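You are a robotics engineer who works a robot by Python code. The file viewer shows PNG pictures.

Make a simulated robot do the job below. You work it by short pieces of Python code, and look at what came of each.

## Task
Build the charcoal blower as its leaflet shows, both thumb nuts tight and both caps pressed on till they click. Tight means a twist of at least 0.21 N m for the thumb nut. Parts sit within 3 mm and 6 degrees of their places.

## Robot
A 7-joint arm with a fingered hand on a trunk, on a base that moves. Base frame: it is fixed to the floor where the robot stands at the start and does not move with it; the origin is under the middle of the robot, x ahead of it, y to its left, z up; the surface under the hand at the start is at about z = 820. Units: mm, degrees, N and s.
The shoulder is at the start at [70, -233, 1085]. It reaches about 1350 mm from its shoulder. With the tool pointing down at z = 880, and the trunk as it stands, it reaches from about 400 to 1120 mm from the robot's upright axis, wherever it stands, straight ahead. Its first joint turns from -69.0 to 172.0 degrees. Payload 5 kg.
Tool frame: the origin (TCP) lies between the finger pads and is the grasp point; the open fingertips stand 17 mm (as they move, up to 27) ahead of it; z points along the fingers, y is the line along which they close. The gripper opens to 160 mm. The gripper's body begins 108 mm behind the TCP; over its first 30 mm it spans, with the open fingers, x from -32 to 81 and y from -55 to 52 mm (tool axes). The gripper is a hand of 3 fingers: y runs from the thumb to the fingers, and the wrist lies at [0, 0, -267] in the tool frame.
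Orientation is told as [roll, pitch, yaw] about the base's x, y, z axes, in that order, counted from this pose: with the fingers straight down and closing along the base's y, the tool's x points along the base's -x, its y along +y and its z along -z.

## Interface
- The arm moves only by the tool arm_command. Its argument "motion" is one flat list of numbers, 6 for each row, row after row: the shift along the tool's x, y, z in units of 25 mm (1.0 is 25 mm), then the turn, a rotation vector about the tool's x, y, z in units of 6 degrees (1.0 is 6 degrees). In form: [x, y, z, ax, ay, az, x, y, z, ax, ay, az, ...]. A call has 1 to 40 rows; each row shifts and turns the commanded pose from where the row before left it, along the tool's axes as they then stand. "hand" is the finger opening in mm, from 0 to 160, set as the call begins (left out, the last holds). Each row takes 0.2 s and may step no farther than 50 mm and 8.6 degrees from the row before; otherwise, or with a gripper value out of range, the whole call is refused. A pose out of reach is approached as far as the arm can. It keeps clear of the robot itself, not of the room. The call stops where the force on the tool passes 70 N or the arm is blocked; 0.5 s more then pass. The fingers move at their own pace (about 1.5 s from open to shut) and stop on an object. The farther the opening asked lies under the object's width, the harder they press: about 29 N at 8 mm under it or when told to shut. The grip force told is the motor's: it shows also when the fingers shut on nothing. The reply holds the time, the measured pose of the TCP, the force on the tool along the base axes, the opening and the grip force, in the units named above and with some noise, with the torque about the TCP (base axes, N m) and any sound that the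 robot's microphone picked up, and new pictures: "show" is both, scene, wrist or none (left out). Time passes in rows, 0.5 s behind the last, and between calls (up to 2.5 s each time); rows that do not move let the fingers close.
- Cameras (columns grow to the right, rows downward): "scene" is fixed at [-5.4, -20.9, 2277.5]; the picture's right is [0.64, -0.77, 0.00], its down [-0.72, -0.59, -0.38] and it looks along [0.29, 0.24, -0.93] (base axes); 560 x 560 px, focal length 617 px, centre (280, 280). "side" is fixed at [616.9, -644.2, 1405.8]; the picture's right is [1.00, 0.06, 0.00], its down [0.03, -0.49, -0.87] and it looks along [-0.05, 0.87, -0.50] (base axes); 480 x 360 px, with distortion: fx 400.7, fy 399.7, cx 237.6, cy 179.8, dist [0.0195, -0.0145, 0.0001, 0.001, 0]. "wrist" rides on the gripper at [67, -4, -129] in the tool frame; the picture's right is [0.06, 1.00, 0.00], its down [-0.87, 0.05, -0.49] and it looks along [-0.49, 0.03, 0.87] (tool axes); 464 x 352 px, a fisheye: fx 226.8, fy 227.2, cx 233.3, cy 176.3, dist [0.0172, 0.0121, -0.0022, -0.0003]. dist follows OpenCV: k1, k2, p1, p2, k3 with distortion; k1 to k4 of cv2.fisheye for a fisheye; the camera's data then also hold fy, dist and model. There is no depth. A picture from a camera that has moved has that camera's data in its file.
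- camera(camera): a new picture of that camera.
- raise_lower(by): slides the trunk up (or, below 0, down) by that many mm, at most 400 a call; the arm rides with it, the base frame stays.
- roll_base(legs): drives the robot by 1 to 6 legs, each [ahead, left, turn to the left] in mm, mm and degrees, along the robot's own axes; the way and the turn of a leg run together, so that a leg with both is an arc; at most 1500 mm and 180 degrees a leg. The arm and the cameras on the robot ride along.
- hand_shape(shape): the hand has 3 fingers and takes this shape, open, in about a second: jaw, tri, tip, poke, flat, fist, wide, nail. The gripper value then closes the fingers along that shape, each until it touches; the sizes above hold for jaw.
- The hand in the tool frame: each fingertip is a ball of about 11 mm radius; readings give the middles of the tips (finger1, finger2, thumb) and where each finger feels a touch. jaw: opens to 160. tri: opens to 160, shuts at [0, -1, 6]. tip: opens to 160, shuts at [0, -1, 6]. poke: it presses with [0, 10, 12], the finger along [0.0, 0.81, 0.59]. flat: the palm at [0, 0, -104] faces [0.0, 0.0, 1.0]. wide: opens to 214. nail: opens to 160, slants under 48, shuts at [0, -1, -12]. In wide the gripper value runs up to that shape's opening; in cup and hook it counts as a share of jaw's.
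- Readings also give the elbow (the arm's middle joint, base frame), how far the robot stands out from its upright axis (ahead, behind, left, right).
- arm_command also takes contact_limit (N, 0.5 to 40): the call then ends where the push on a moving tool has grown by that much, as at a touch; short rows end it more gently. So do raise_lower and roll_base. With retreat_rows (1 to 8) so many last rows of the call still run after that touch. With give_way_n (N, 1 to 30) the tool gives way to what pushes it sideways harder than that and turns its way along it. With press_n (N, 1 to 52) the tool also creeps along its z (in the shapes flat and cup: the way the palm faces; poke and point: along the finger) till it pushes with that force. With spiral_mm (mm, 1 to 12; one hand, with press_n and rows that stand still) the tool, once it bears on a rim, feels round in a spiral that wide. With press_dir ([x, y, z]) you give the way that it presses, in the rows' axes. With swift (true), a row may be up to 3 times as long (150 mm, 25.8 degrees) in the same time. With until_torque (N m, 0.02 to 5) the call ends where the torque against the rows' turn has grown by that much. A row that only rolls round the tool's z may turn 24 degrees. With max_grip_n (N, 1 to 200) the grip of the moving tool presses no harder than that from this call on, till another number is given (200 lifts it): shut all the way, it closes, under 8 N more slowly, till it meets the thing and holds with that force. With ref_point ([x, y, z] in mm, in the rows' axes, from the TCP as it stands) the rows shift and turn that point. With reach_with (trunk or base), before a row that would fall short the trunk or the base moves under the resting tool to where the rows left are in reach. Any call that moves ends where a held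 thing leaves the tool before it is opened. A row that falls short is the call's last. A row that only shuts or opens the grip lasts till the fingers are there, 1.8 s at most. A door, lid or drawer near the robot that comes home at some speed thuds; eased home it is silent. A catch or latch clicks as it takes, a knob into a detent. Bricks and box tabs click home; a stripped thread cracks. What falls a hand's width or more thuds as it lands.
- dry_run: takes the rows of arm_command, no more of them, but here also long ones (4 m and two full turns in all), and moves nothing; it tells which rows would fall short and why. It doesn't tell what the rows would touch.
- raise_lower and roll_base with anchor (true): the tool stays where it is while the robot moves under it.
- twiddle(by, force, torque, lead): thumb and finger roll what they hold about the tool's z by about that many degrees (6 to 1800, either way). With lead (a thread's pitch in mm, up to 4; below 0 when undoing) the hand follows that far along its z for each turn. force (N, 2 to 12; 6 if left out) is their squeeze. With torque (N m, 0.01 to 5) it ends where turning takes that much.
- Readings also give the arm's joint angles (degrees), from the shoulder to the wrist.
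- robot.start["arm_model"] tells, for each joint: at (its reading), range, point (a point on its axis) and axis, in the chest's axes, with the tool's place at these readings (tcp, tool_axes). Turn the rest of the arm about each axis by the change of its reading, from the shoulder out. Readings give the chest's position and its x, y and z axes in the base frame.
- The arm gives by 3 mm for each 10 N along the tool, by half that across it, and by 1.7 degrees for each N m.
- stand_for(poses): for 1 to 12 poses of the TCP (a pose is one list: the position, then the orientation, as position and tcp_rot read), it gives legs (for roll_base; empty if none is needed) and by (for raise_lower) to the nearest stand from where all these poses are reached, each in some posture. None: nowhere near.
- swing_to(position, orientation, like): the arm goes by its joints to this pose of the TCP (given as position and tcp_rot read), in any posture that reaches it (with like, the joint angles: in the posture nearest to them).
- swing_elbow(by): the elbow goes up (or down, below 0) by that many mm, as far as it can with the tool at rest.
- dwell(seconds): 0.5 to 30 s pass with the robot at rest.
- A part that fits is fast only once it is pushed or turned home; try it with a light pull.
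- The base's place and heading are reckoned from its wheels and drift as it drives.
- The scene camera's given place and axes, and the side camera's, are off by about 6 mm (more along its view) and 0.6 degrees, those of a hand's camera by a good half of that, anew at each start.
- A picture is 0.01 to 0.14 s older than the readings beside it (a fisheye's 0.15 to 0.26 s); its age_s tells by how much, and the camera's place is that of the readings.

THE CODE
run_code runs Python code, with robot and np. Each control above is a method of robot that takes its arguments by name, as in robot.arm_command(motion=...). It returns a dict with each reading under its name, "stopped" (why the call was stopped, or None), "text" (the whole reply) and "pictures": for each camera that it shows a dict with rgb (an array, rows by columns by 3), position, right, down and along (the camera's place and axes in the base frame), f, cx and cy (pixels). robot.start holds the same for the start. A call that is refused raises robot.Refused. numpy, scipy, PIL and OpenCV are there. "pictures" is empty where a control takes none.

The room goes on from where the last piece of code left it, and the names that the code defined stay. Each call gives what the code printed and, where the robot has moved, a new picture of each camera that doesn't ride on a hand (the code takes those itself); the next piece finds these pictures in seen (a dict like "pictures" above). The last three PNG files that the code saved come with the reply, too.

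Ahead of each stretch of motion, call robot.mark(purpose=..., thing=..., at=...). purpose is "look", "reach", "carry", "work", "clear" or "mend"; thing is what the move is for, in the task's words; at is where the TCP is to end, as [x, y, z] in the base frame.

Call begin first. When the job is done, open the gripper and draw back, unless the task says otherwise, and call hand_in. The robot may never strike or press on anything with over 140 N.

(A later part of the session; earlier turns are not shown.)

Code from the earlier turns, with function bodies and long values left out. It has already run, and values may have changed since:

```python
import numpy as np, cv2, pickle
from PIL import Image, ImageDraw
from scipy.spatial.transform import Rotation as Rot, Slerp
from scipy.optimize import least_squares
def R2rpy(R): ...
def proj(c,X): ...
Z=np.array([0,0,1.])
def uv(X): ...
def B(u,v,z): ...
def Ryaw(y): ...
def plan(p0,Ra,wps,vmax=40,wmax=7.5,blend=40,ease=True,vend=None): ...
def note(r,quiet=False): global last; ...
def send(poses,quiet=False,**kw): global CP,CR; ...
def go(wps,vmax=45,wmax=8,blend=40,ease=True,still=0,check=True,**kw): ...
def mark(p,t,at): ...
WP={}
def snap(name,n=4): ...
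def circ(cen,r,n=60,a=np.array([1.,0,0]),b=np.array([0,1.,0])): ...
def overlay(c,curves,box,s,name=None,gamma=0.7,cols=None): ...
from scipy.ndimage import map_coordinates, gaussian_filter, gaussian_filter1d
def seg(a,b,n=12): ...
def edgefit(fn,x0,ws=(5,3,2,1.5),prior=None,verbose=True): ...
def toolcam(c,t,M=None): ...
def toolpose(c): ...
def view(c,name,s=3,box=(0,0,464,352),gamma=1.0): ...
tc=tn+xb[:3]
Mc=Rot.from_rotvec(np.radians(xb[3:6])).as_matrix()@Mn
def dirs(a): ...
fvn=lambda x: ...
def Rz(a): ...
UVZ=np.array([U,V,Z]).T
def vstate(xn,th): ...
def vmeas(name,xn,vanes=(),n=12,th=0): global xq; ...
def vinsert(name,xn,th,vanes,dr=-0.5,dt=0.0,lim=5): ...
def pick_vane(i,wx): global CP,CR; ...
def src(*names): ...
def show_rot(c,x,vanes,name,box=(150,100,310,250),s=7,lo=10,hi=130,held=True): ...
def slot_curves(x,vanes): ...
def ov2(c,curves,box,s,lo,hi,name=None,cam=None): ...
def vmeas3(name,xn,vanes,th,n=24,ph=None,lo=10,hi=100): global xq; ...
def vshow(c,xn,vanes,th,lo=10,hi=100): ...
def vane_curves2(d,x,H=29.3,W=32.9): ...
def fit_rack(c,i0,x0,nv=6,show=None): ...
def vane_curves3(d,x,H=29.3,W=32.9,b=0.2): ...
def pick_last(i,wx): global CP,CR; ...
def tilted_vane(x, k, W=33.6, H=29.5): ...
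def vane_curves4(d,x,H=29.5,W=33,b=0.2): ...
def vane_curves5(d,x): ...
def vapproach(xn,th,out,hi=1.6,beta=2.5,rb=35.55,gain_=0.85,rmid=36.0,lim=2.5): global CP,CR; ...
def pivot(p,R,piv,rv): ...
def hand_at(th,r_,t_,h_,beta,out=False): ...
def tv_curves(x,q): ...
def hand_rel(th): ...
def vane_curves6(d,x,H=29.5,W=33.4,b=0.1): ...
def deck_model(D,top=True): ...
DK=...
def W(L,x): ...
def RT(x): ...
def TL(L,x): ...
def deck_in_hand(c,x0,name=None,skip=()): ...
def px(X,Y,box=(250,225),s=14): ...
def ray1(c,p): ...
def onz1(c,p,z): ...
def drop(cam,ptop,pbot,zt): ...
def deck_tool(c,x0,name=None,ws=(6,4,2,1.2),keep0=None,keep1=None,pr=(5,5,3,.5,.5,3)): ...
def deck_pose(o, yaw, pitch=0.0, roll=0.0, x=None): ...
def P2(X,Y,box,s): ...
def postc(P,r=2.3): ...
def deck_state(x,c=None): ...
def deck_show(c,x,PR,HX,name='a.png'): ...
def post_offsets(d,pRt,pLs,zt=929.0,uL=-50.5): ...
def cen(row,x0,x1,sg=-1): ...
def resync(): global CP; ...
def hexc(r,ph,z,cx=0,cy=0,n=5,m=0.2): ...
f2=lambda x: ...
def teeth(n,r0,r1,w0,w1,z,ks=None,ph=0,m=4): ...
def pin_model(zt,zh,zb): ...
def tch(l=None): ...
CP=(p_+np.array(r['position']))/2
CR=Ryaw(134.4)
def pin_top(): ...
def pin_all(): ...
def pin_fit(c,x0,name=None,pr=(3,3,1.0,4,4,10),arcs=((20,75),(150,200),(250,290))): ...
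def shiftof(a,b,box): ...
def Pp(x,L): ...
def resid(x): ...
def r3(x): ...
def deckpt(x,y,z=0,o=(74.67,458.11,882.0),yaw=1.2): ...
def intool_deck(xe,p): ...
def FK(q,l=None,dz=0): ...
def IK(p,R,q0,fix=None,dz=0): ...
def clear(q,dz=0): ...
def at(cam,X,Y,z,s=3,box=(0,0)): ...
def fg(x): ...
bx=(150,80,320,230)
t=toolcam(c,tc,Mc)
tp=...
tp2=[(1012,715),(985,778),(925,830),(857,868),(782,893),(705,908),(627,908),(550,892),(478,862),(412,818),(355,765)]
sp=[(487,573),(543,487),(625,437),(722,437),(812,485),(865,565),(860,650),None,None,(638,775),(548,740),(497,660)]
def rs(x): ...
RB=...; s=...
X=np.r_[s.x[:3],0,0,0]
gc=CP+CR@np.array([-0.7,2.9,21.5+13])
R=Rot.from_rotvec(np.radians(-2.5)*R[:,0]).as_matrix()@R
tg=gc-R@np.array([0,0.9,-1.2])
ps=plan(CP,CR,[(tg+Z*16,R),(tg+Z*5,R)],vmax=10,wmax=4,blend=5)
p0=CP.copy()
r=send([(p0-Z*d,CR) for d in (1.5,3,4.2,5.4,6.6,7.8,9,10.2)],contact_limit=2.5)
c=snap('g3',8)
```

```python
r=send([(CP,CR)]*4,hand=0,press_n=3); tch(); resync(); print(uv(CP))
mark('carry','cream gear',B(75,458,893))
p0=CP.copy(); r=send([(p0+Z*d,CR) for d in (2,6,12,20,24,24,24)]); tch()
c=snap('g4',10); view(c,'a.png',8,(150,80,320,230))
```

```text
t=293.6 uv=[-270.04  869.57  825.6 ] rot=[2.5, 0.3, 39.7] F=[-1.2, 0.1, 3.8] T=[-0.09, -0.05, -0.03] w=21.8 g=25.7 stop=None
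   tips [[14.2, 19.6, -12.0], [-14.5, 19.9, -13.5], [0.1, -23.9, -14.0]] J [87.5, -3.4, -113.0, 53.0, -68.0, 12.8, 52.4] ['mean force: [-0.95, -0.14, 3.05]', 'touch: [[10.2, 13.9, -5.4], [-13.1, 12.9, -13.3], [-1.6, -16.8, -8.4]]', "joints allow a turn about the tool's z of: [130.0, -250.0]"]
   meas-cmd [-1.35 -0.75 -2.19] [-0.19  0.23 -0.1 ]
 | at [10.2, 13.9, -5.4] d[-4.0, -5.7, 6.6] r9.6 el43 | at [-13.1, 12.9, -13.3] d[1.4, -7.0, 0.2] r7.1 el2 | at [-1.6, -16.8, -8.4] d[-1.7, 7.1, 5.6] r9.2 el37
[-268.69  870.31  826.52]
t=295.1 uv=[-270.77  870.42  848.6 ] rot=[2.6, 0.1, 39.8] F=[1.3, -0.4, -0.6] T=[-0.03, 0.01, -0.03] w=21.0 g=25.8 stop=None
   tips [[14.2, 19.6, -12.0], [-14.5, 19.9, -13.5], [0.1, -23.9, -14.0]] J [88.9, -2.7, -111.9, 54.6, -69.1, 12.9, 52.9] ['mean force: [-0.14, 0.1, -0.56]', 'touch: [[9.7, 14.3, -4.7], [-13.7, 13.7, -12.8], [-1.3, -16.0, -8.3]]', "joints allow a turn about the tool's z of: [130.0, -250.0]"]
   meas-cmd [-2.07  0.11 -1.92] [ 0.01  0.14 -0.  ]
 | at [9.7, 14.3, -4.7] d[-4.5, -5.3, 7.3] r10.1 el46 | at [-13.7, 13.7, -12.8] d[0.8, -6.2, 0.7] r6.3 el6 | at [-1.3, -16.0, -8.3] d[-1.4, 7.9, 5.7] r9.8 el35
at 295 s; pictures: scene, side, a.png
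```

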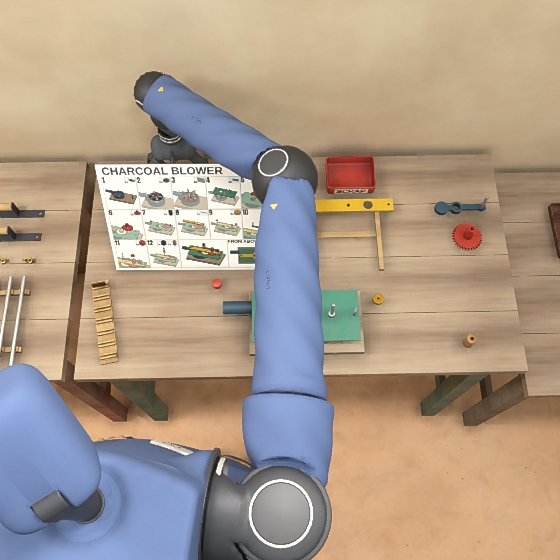

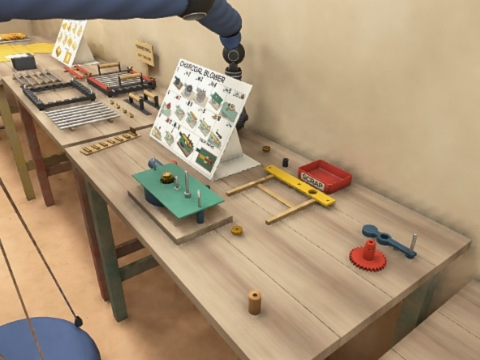

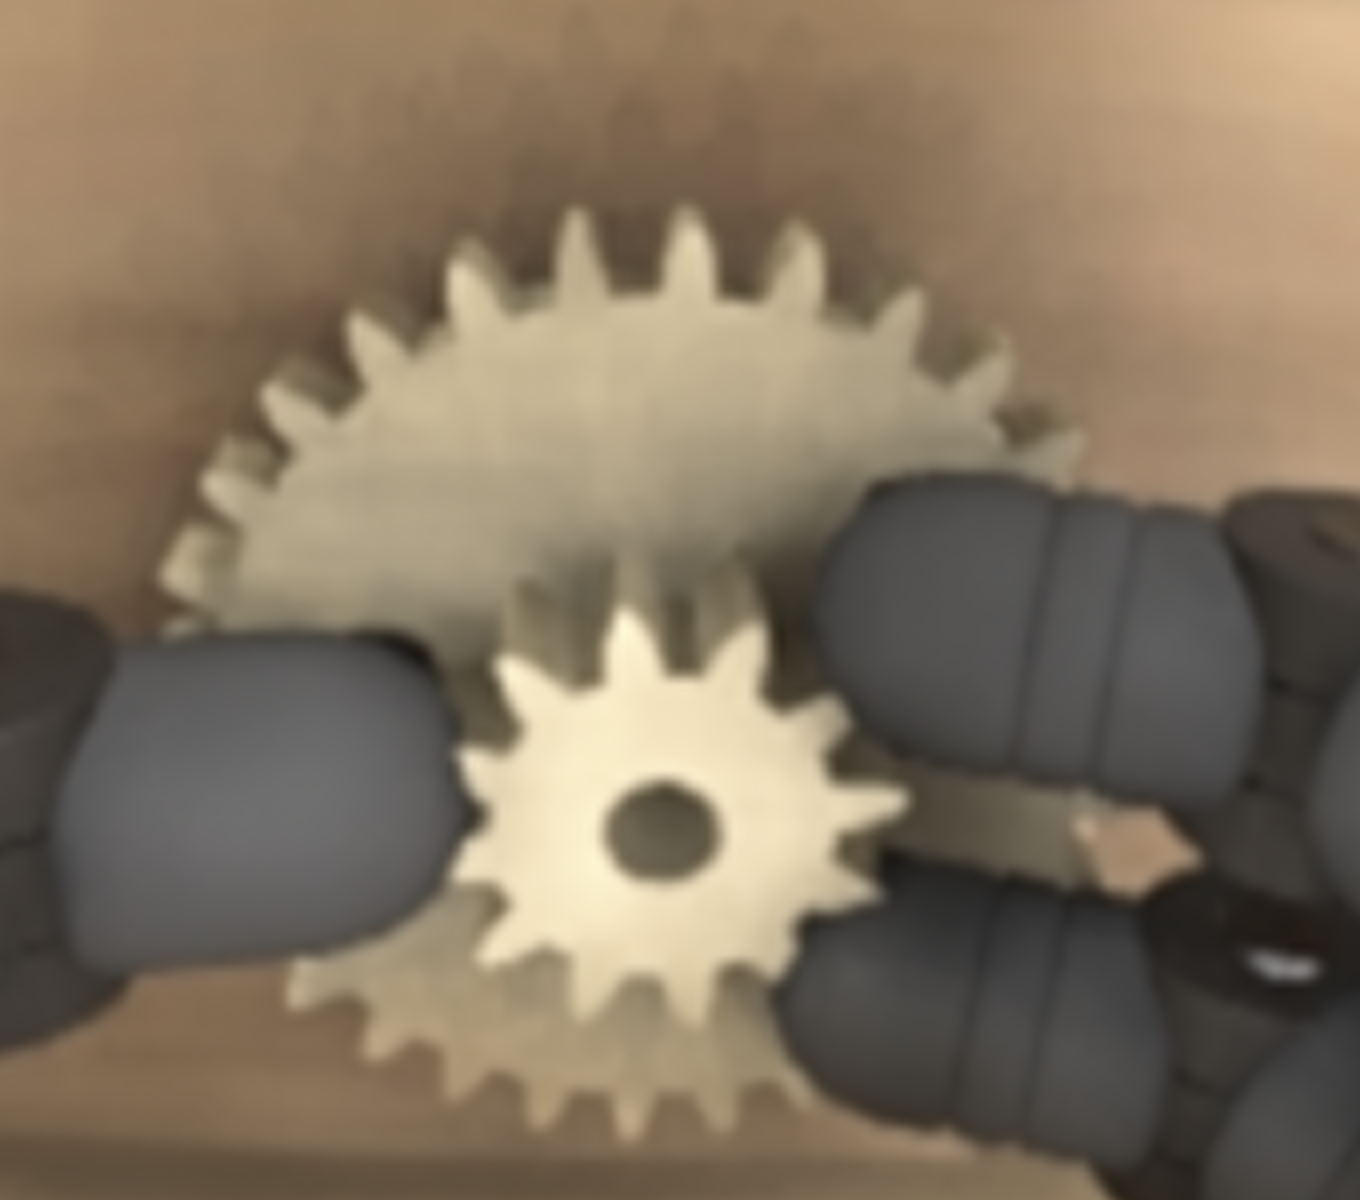

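```python
def gaps(n,r,half,z,ks,ph=0):
    return [np.array([[r*np.cos(a),r*np.sin(a),z] for a in np.radians(ph+360/n*(k+.5)+np.linspace(-half,half,3))]) for k in ks]
def cream(D,kb,ks,kg):
    return teeth(30,34.6,37.4,D[0],D[1],-D[2],kb,0,3)+gaps(30,D[3],1.3,-D[2],kg)+teeth(12,13,15.6,D[4],D[5],0,ks,D[6],3)+[circ([0,0,0],D[7],24)]
t3=toolcam(WP['g3'],tc,Mc)
kb3=[-4,-3,-2,-1,0,1,2,3,4,5,11,12,13,14,15,16,17]; kg3=[-4,-3,-2,-1,0,1,2,3,4,11,12,13,14,15,16]
D0=[1.7,0.8,13,33.3,1.8,0.8,12,3.95]
# tilt of the bench in the tool frame at g3
Rw=WP['g3']['cR'].T@np.diag([1.,1,1]); up_t=WP['g3']['cR'].T@Z; print(up_t)
def f3(x): return [(t3,l) for l in TL(cream(x[6:],kb3,range(12),kg3),x[:6])]
x3=edgefit(f3,[-1,1.5,-14,2.5,0,-3]+D0,ws=(3,2,1.2),prior=[3,3,3,.2,.2,3,.5,.5,3,.01,.5,.5,3,.5])
DC_=x3[6:]
t=toolcam(c,tc,Mc)
kb=[-3,-2,-1,0,1,2,3,4,5,6,12,13,14,15,16]; kg=[-3,-2,-1,0,1,2,3,4,5,12,13,14,15]
def f4(x): return [(t,l) for l in TL(cream(DC_,kb,[-1,0,1,4,5,6,9],kg),x)]
xg=edgefit(f4,np.r_[x3[:5]+[-1,0,0,0,0],0],ws=(3,2,1.2),prior=[3,3,3,3,3,3])
a=overlay(t3,TL(cream(DC_,kb3,range(12),kg3),x3[:6]),(160,95,300,230),6,None,.8); b=overlay(t,TL(cream(DC_,kb,[-1,0,1,4,5,6,9],kg),xg),(160,95,300,230),6,None,.8)
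Image.fromarray(np.hstack([a,b])).save('a.png')
```

```text
[-0.    0.04 -1.  ]
fit [  1.59   2.01 -16.92   2.65  -0.    -3.34   1.82   0.97  13.32  33.3    1.8    1.    12.02   3.84] sd [0.07 0.02 0.12 0.11 0.11 0.04 0.04 0.04 0.1  0.01 0.04 0.04 0.11 0.04] n 257 med|r| 0.10
fit [  0.5    1.78 -17.26   1.88  -0.28   0.19] sd [0.06 0.03 0.12 0.14 0.11 0.05] n 201 med|r| 0.10
at 295 s; pictures: a.png
```

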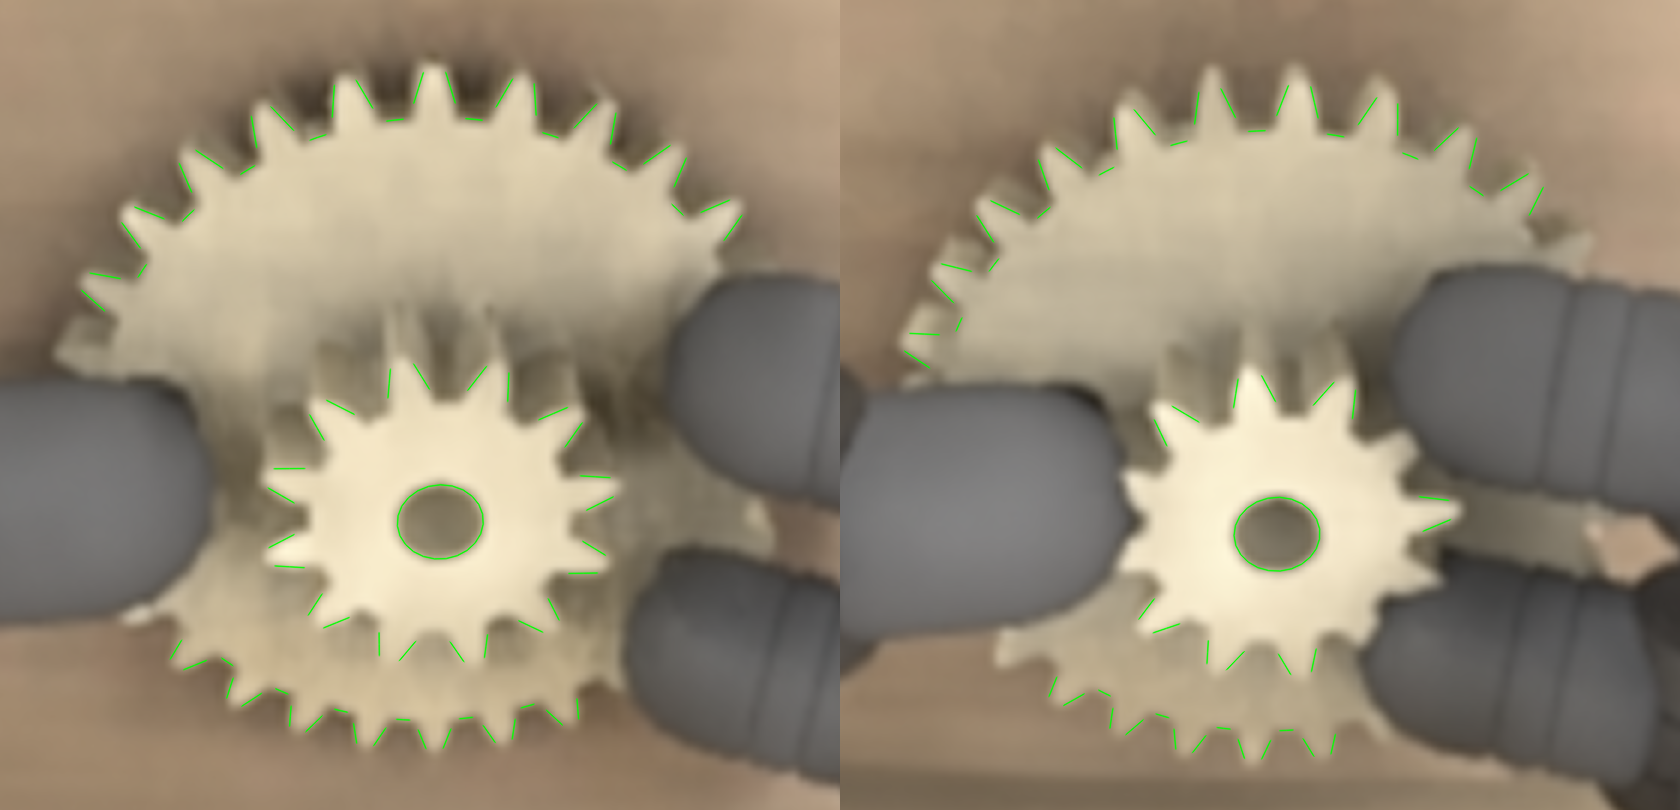

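```python
k_=34.375/33.3
def cream(D,kb,ks,kg):
    return teeth(30,34.6*k_,37.4*k_,D[0],D[1],-D[2],kb,0,3)+gaps(30,D[3],1.3,-D[2],kg)+teeth(12,13*k_,15.6*k_,D[4],D[5],0,ks,D[6],3)+[circ([0,0,0],D[7],24)]
DC_=x3[6:]*np.array([k_,k_,k_,k_,k_,k_,1,k_]); print(DC_)
def fit_cream(c,x0,pr=(3,3,3,3,3,3),ws=(3,2,1.2),kb_=None,kg_=None):
    t=toolcam(c,tc,Mc)
    return edgefit(lambda x:[(t,l) for l in TL(cream(DC_,kb if kb_ is None else kb_,[-1,0,1,4,5,6,9],kg if kg_ is None else kg_),x)],x0,ws=ws,prior=list(pr))
xg=fit_cream(c,np.r_[tc+(xg[:3]-tc)*k_,xg[3:]])
def pose_for(x,ppart,pworld,yaw_uv):
    # tool pose that puts part point ppart at pworld, part level with its x at yaw_uv
    R=UVZ@Rz(yaw_uv)@RT(x).T
    return pworld-R@(RT(x)@np.array(ppart,float)+x[:3]),R
tg,R=pose_for(xg,[0,0,-20.5],deckpt(0,0,33.3+12,o=(75.4,458.5,882.5)),-4.7); print(uv(tg),R2rpy(R))
def Rat(yaw): return Rot.from_rotvec(np.radians(yaw-R2rpy(R)[2])*Z).as_matrix()@R
mark('carry','cream gear',tg-Z*43)
r=go([(B(-255,870,905),Rat(40)),(B(0,868,918),Rat(42)),(B(118,850,935),Rat(55)),(B(115,680,965),Rat(100)),(B(78,540,965),Rat(122)),(tg+Z*22,R),(tg,R)],vmax=38,blend=55,still=3); tch()
c=snap('g5',10); view(c,'a.png',3)
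xg=fit_cream(c,xg)
```

```text
[ 1.88  1.   13.75 34.38  1.86  1.03 12.02  3.97]
fit [ -1.53   1.88 -13.88   1.87  -0.28   0.18] sd [0.06 0.03 0.12 0.14 0.11 0.05] n 201 med|r| 0.10
[ 77.1  459.8  934.37] [  1.87   0.28 124.92]
t=301.0 uv=[ 77.42 459.4  934.  ] rot=[2.3, 0.4, 124.7] F=[0.2, -0.2, -1.1] T=[0.02, 0.0, -0.02] w=20.6 g=26.4 stop=None
   tips [[14.2, 19.6, -12.0], [-14.1, 19.8, -12.2], [0.1, -23.9, -14.0]] J [109.4, 45.6, -126.0, 131.5, -65.8, -1.9, -11.1] ['mean force: [0.01, 0.0, -0.68]', 'touch: [[10.0, 13.1, -4.2], [-12.9, 13.1, -11.8], [-2.1, -15.8, -9.2]]', "joints allow a turn about the tool's z of: [180.0, -160.0]"]
   meas-cmd [ 0.32 -0.4  -0.37] [-0.35  0.28 -0.22]
 | at [10.0, 13.1, -4.2] d[-4.2, -6.5, 7.8] r11.0 el45 | at [-12.9, 13.1, -11.8] d[1.2, -6.7, 0.4] r6.8 el3 | at [-2.1, -15.8, -9.2] d[-2.2, 8.1, 4.8] r9.7 el30
fit [ -1.67   1.79 -13.67   2.09   0.17   0.22] sd [0.07 0.03 0.14 0.16 0.13 0.05] n 198 med|r| 0.11
at 301 s; pictures: scene, side, a.png
```

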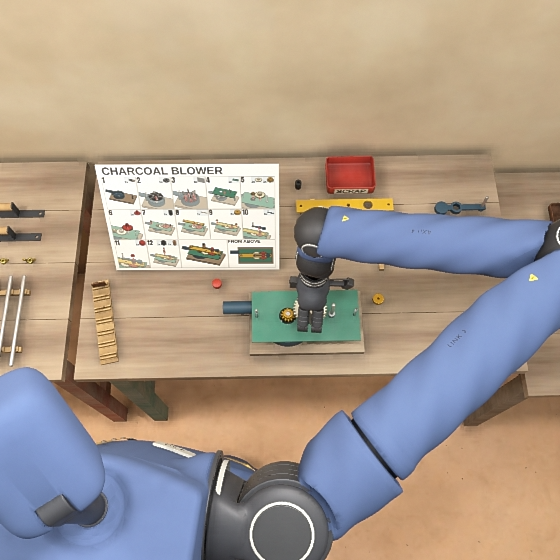

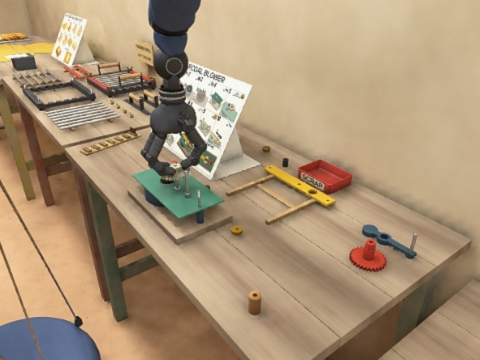

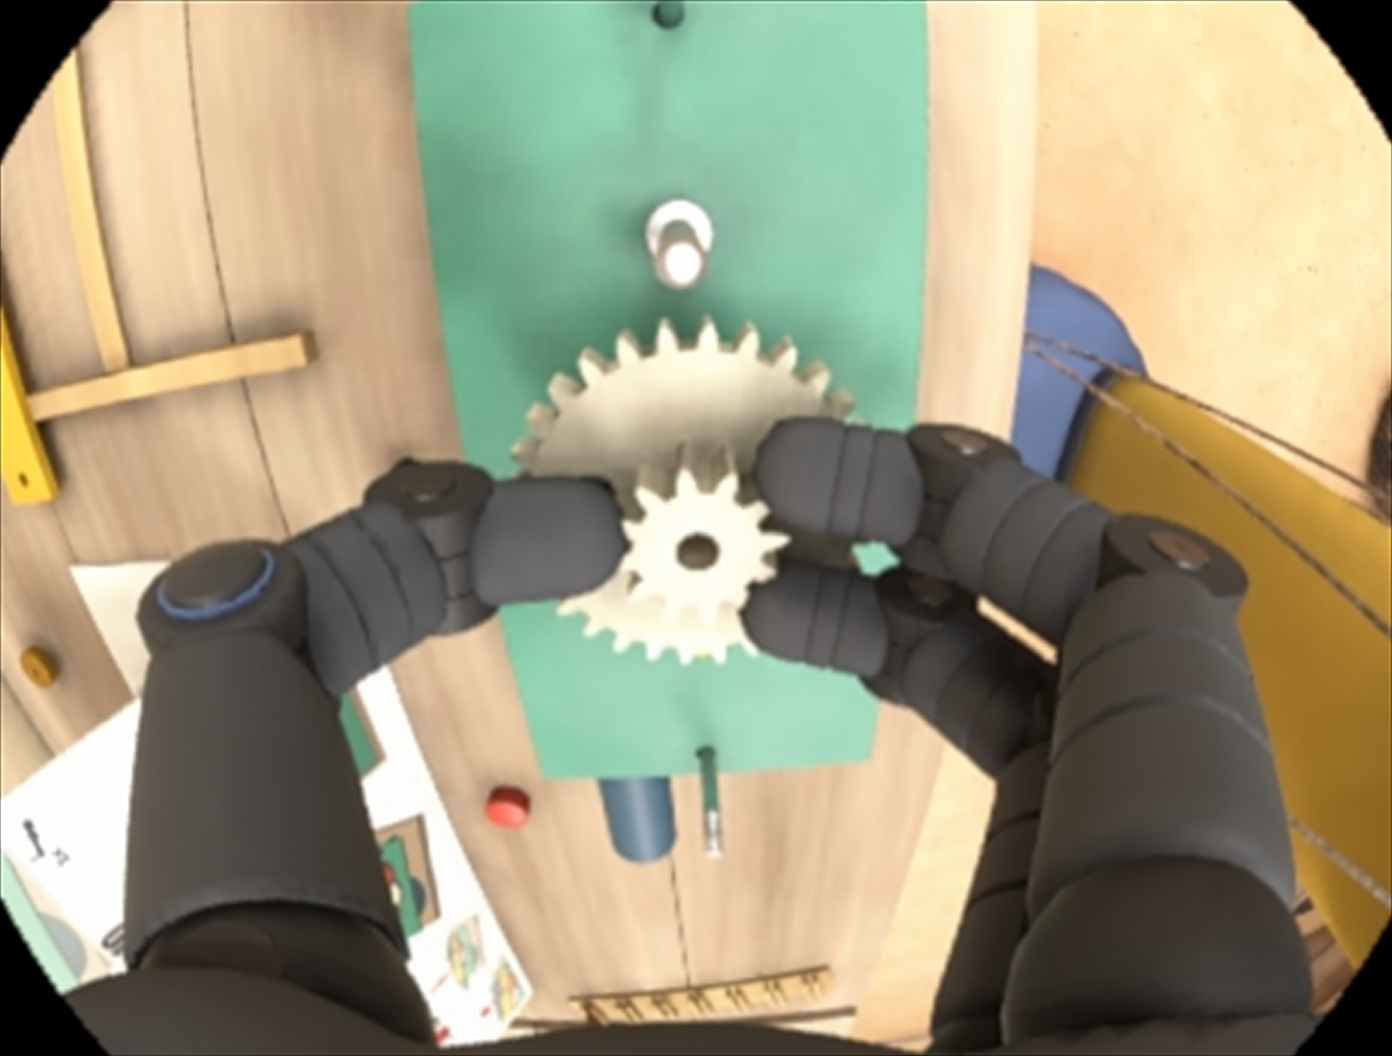

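```python
def greenat(c,px):
    im=np.asarray(c['rgb'],np.float32); v=[map_coordinates(im[...,k],px.T[::-1],order=1,mode='constant') for k in range(3)]
    return (v[1]>1.18*v[0])&(v[1]>1.02*v[2])&(v[1]>45)
def darkat(c,px):
    im=np.asarray(c['rgb'],np.float32); v=[map_coordinates(im[...,k],px.T[::-1],order=1,mode='constant') for k in range(3)]
    return (np.abs(v[0]-v[2])<14)&(np.abs(v[1]-v[2])<14)&(v[1]<135)
def deck_x0(c,o=(75.4,458.5,882.5),yaw=1.15):
    Rm=c['cR'].T@UVZ@Rz(yaw)@np.diag([1.,-1,-1]); return np.r_[c['cR'].T@(B(*o)-c['cp']),np.degrees(Rot.from_matrix(Rm).as_rotvec())]
def deck_fit(c,x0=None,extra_=(),name=None,pr=(4,4,3,.4,.4,2),ws=(5,3,2,1.2),box=(40,0,420,320),s=3):
    t=toolcam(c,tc,Mc); x=deck_x0(c) if x0 is None else np.array(x0,float); xin=x.copy()
    D=DK; E=[(seg([D['x0']+4,sg*D['w'],0],[D['x1']-4,sg*D['w'],0],60),np.array([0,-sg,0.])) for sg in (1,-1)]+[(seg([D[k],-D['w']+4,0],[D[k],D['w']-4,0],30),np.array([sg,0,0.])) for k,sg in (('x0',1),('x1',-1))]
    def build(x,m):
        L=[]
        for l,n in E:
            ok=greenat(c,proj(t,TL([l+n*m],x)[0]))&greenat(c,proj(t,TL([l+n*(m+2)],x)[0]))&~darkat(c,proj(t,TL([l-n*m],x)[0]))
            ok&=np.roll(ok,1)&np.roll(ok,-1)
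            idx=np.flatnonzero(ok)
            for g in np.split(idx,np.flatnonzero(np.diff(idx)>1)+1):
                if len(g)>2: L.append(l[g])
        return L+list(extra_)
    L=build(x,4); x=edgefit(lambda x:[(t,l) for l in TL(L,x)],x,ws=ws,prior=list(pr),verbose=False)
    x[3:5]=xin[3:5]
    L=build(x,2.5); x=edgefit(lambda x:[(t,l) for l in TL(L,x)],x,ws=ws[-2:],prior=list(pr))
    if name: overlay(t,TL(L,x),box,s,name,1.0)
    print('deck origin',uv(c['cp']+c['cR']@x[:3]),'yaw %.2f'%np.degrees(np.arctan2(*(uv(c['cR']@RT(x)[:,0])[[1,0]]))))
    return x
DM=deck_model(DK); HOLE_L,HOLE_R,TALLTOP,TALLCOL=DM[4],DM[5],DM[8],DM[10]
xe=deck_fit(c,None,[HOLE_R,TALLTOP,TALLCOL[:8],TALLCOL[8:]],'a.png')
def rel(xa,pa,xb,pb):
    # vector from point pa of part a to point pb of part b, in b's axes
    return RT(xb).T@((RT(xb)@np.array(pb,float)+xb[:3])-(RT(xa)@np.array(pa,float)+xa[:3]))
def relrot(xa,xb): return np.degrees(Rot.from_matrix(RT(xb).T@RT(xa)).as_rotvec())
print(rel(xg,[0,0,-20.5],xe,[0,0,33.3]),relrot(xg,xe))
```

```text
fit [-1.62 -1.08 51.07  2.27 -0.4  -5.79] sd [0.06 0.04 0.08 0.06 0.03 0.03] n 151 med|r| 0.09
deck origin [ 75.69 459.32 883.29] yaw 1.28
[  0.42   0.34 -10.99] [-0.18 -0.69 -6.01]
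at 301 s; pictures: a.png
```

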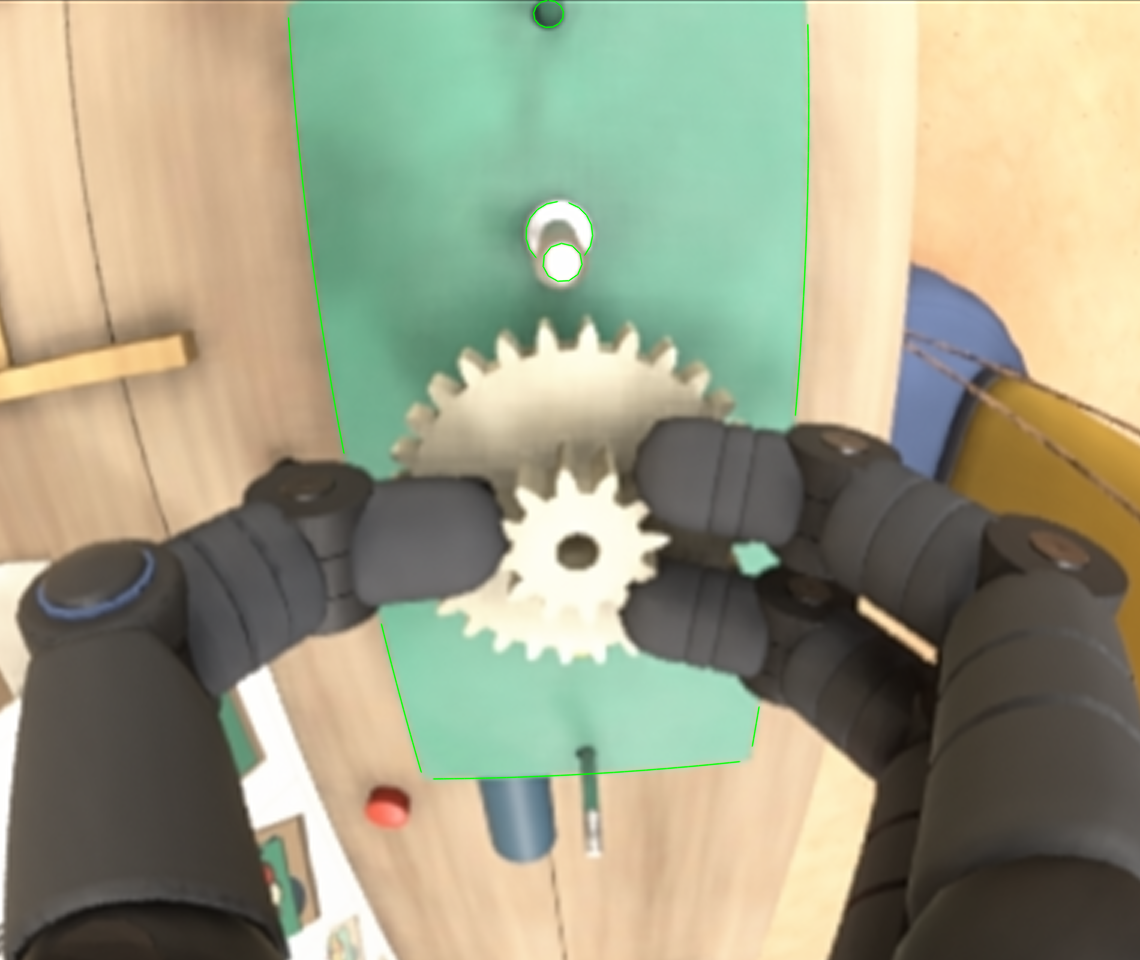

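```python
mark('work','cream gear',CP-Z*42)
p0=CP.copy(); e,n=dirs(1.2); o=e*0.35+n*0.3
ps=[(p0+o-Z*d,CR) for d in (4,8,10.5,12.5,14.5,18,23,28,31.5,34,36.5,39,41,42.5,44,45.5)]
r=send(ps,contact_limit=4); tch()
if r['stopped']: resync()
c=snap('g6',10); print(uv(CP))
xg=fit_cream(c,xg); xe=deck_fit(c,None,[TALLTOP,TALLCOL[:8],TALLCOL[8:]],'a.png')
print(rel(xg,[0,0,-20.5],xe,[0,0,2.1]),relrot(xg,xe))
```

```text
t=304.6 uv=[ 77.4 458.9 894. ] rot=[1.9, 0.3, 124.7] F=[0.2, 0.7, -1.5] T=[-0.01, -0.03, -0.01] w=20.9 g=26.1 stop=stopped in row 15: the force on the tool changed by as much as was asked; the commanded pose now lies on the row's line, as far along as the tool got
   tips [[14.2, 19.6, -12.0], [-14.1, 19.8, -12.2], [0.1, -23.9, -14.0]] J [103.2, 46.4, -123.6, 129.9, -66.6, -6.4, -12.7] ['touch: [[9.6, 13.1, -6.3], [-13.6, 12.7, -11.7], [-1.3, -16.1, -9.8]]', "joints allow a turn about the tool's z of: [180.0, -160.0]", "stopped in row 15: the force on the tool changed by as much as was asked; the commanded pose now lies on the row's line, as far along as the tool got"]
   meas-cmd [-0.05 -1.21  5.13] [-0.04  0.01 -0.22]
 | at [9.6, 13.1, -6.3] d[-4.6, -6.5, 5.7] r9.8 el36 | at [-13.6, 12.7, -11.7] d[0.5, -7.1, 0.5] r7.1 el4 | at [-1.3, -16.1, -9.8] d[-1.4, 7.8, 4.2] r9.0 el28
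[ 77.45 460.1  893.21]
fit [ -1.19   1.43 -14.05   1.9   -0.3   -0.28] sd [0.07 0.03 0.14 0.16 0.14 0.05] n 188 med|r| 0.11
fit [-1.63  0.82 10.6   1.86 -0.3  -5.82] sd [0.04 0.03 0.06 0.04 0.02 0.02] n 136 med|r| 0.09
deck origin [ 75.78 459.06 882.64] yaw 1.30
[-0.32 -0.18 -2.06] [ 0.05 -0.09 -5.53]
at 305 s; pictures: scene, side, a.png
```

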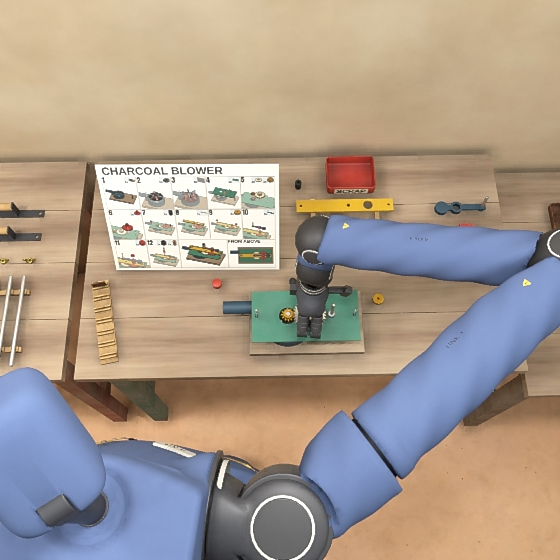

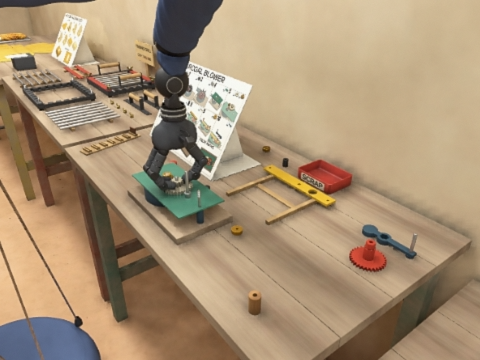

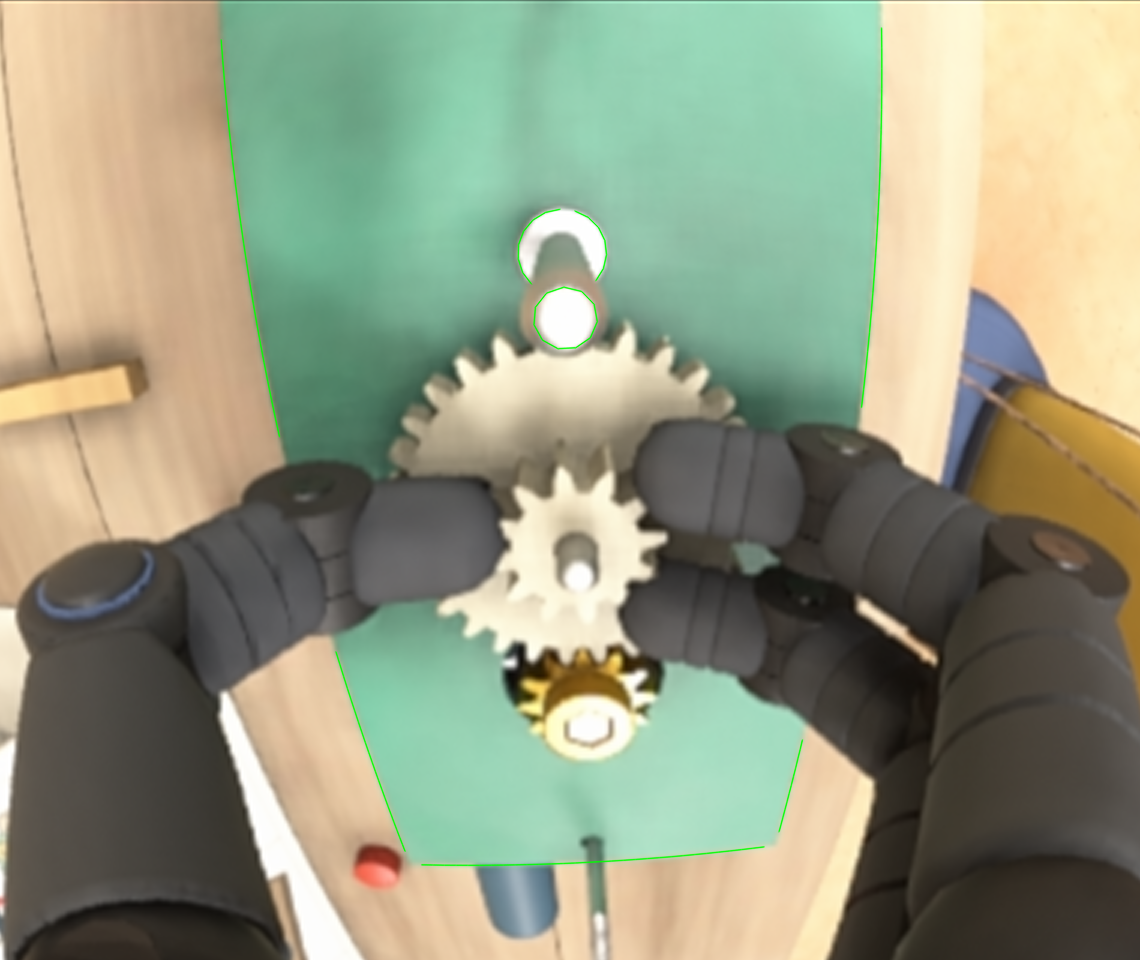

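```python
mark('clear','cream gear',CP+Z*85)
p0=CP.copy(); R1=Ryaw(126); Rs=Slerp([0,1],Rot.from_matrix([CR,R1]))
r=send([(p0+Z*d,Rs(f).as_matrix()) for d,f in ((0,0),(0,0),(1,0),(7,0),(25,.2),(52,.6),(76,.9),(84,1),(84,1),(84,1))],hand=46)
c=snap('g7',10); 
xe=deck_fit(c,None,[HOLE_R,TALLTOP,TALLCOL[:8],TALLCOL[8:]])
t=toolcam(c,tc,Mc)
def indeck(xe,L,p,yaw): return TL([l@Rz(yaw).T+np.array(p,float) for l in L],xe)
Lc=cream(DC_,list(range(-12,13)),range(12),list(range(-12,12)))
xc=edgefit(lambda x:[(t,l) for l in indeck(xe,Lc,x[:3],x[3])],[0,0,24,-5.5],ws=(2,1.2),prior=[1,1,2,2])
overlay(t,indeck(xe,Lc,xc[:3],xc[3]),(170,80,300,210),9,'a.png',1.3);
```

```text
t=307.7 uv=[ 76.78 460.19 977.3 ] rot=[0.5, -0.1, 125.8] F=[0.0, -0.3, -0.5] T=[0.01, 0.0, 0.0] w=47.3 g=0.1 stop=None
   tips [[14.9, 32.7, -12.2], [-14.6, 34.1, -12.4], [-0.1, -34.9, -12.5]] J [110.8, 48.3, -120.4, 134.0, -70.3, 0.2, -11.1] ['mean force: [-0.21, -0.18, -0.01]', "joints allow a turn about the tool's z of: [180.0, -160.0]"]
   meas-cmd [-0.67  0.08  0.09] [-0.21  0.46 -0.2 ]
fit [-2.04  0.88 93.73  0.36 -0.01 -4.6 ] sd [0.05 0.05 0.1  0.08 0.05 0.03] n 183 med|r| 0.13
deck origin [ 75.36 459.35 883.49] yaw 1.17
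fit [ 1.01 -0.22 26.78 -6.49] sd [0.06 0.03 0.2  0.04] n 317 med|r| 0.12
at 308 s; pictures: scene, side, a.png
```

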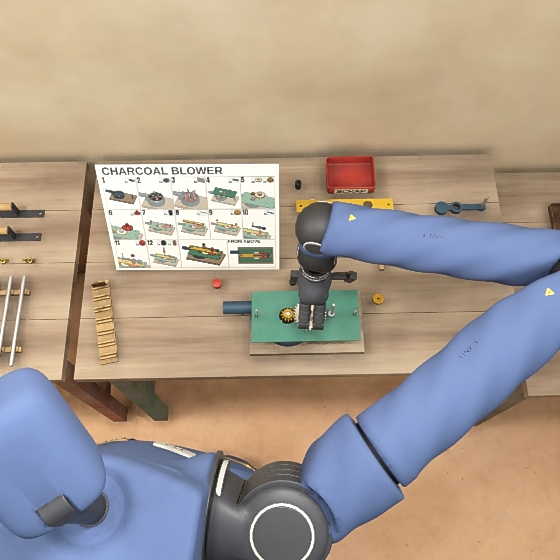

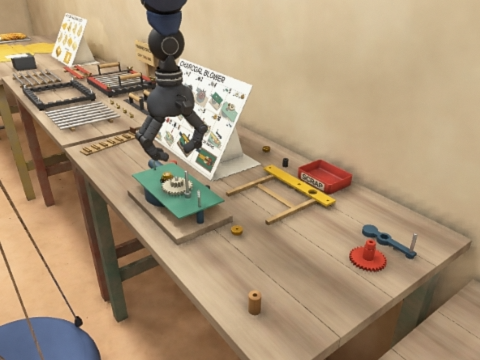

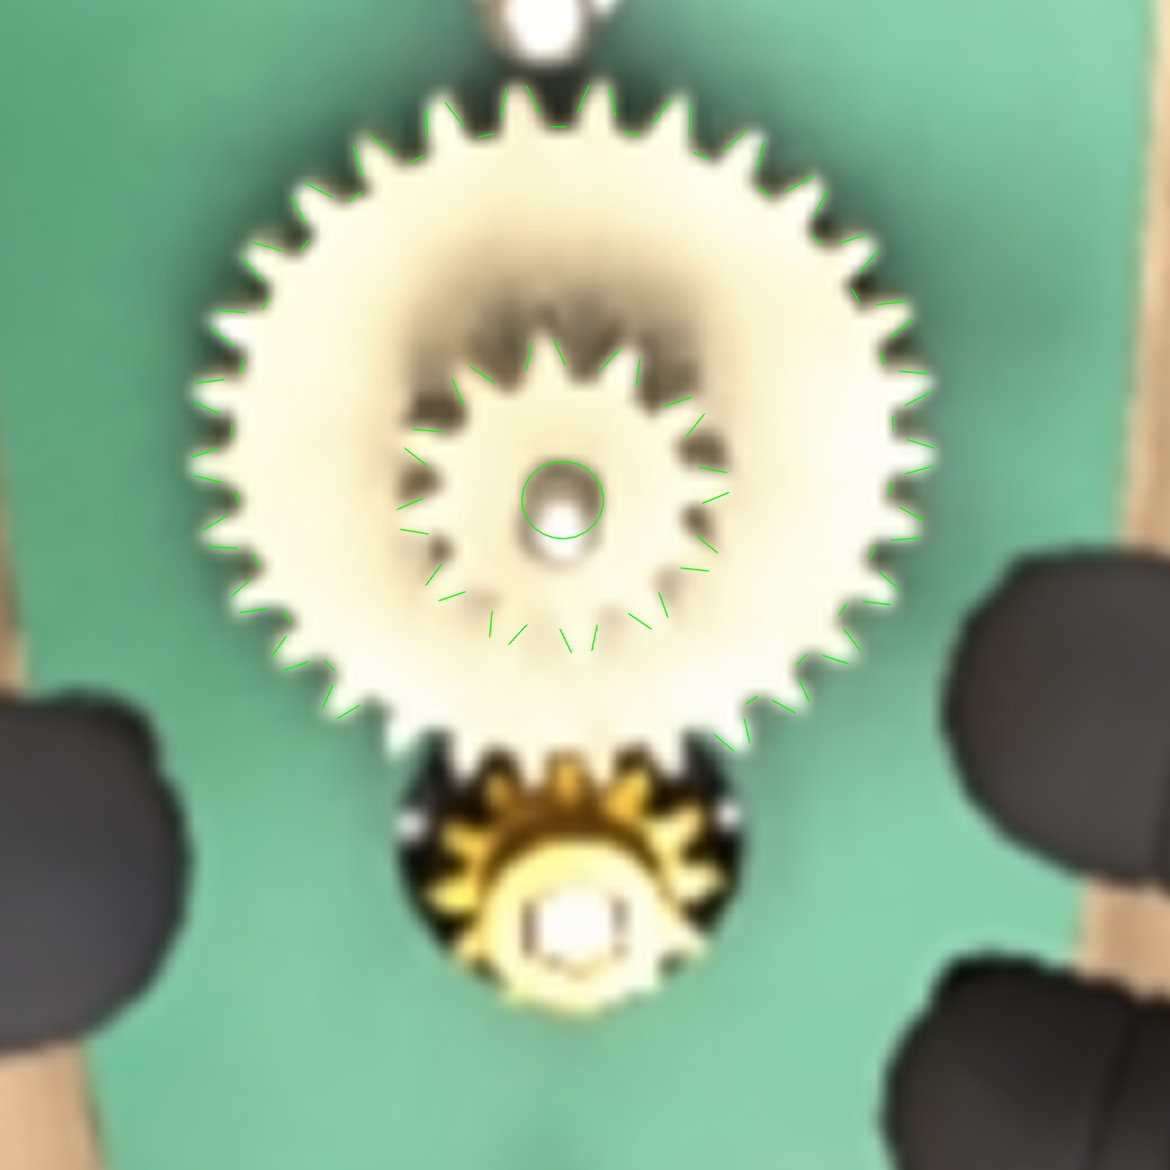

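```python
CREAMPH=-6.5
note(robot.hand_shape(shape='jaw'))
R=Ryaw(130); tg=B(496.3,700.3,905)
mark('reach','red gear',B(496.3,700.3,855))
r=go([(B(200,540,990),Ryaw(128)),(B(470,690,945),R),(tg,R)],vmax=45,blend=60,still=3,hand=50,max_grip_n=14)
c=snap('r1',10); view(c,'a.png',3); print(uv(toolpose(c)[0]))
view(c,'b.png',9,(170,75,300,205),0.7)
```

```text
t=308.6 uv=[ 76.93 460.06 976.9 ] rot=[0.5, -0.1, 125.8] F=[0.8, 0.1, -0.5] T=[-0.04, 0.02, -0.02] w=154.2 g=0.0 stop=None
   tips [[14.7, 89.0, 5.9], [-14.6, 90.7, 6.8], [0.5, -88.2, 5.6]] J [110.8, 48.3, -120.4, 134.0, -70.3, 0.1, -11.1] []
t=312.4 uv=[495.48 700.42 904.5 ] rot=[0.1, -0.1, 129.9] F=[0.2, -1.2, 0.4] T=[0.01, 0.0, -0.01] w=50.4 g=0.0 stop=None
   tips [[14.8, 36.6, 6.5], [-14.5, 35.3, 6.3], [-0.1, -36.9, 4.8]] J [102.7, 53.7, -126.0, 73.2, -67.2, 14.1, -77.2] ['mean force: [0.11, 0.05, 0.02]', "joints allow a turn about the tool's z of: [250.0, -100.0]"]
   meas-cmd [-0.82  0.12 -0.5 ] [ 0.01  0.14 -0.1 ]
[496.61 700.75 903.14]
at 312 s; pictures: scene, side, a.png, b.png
```

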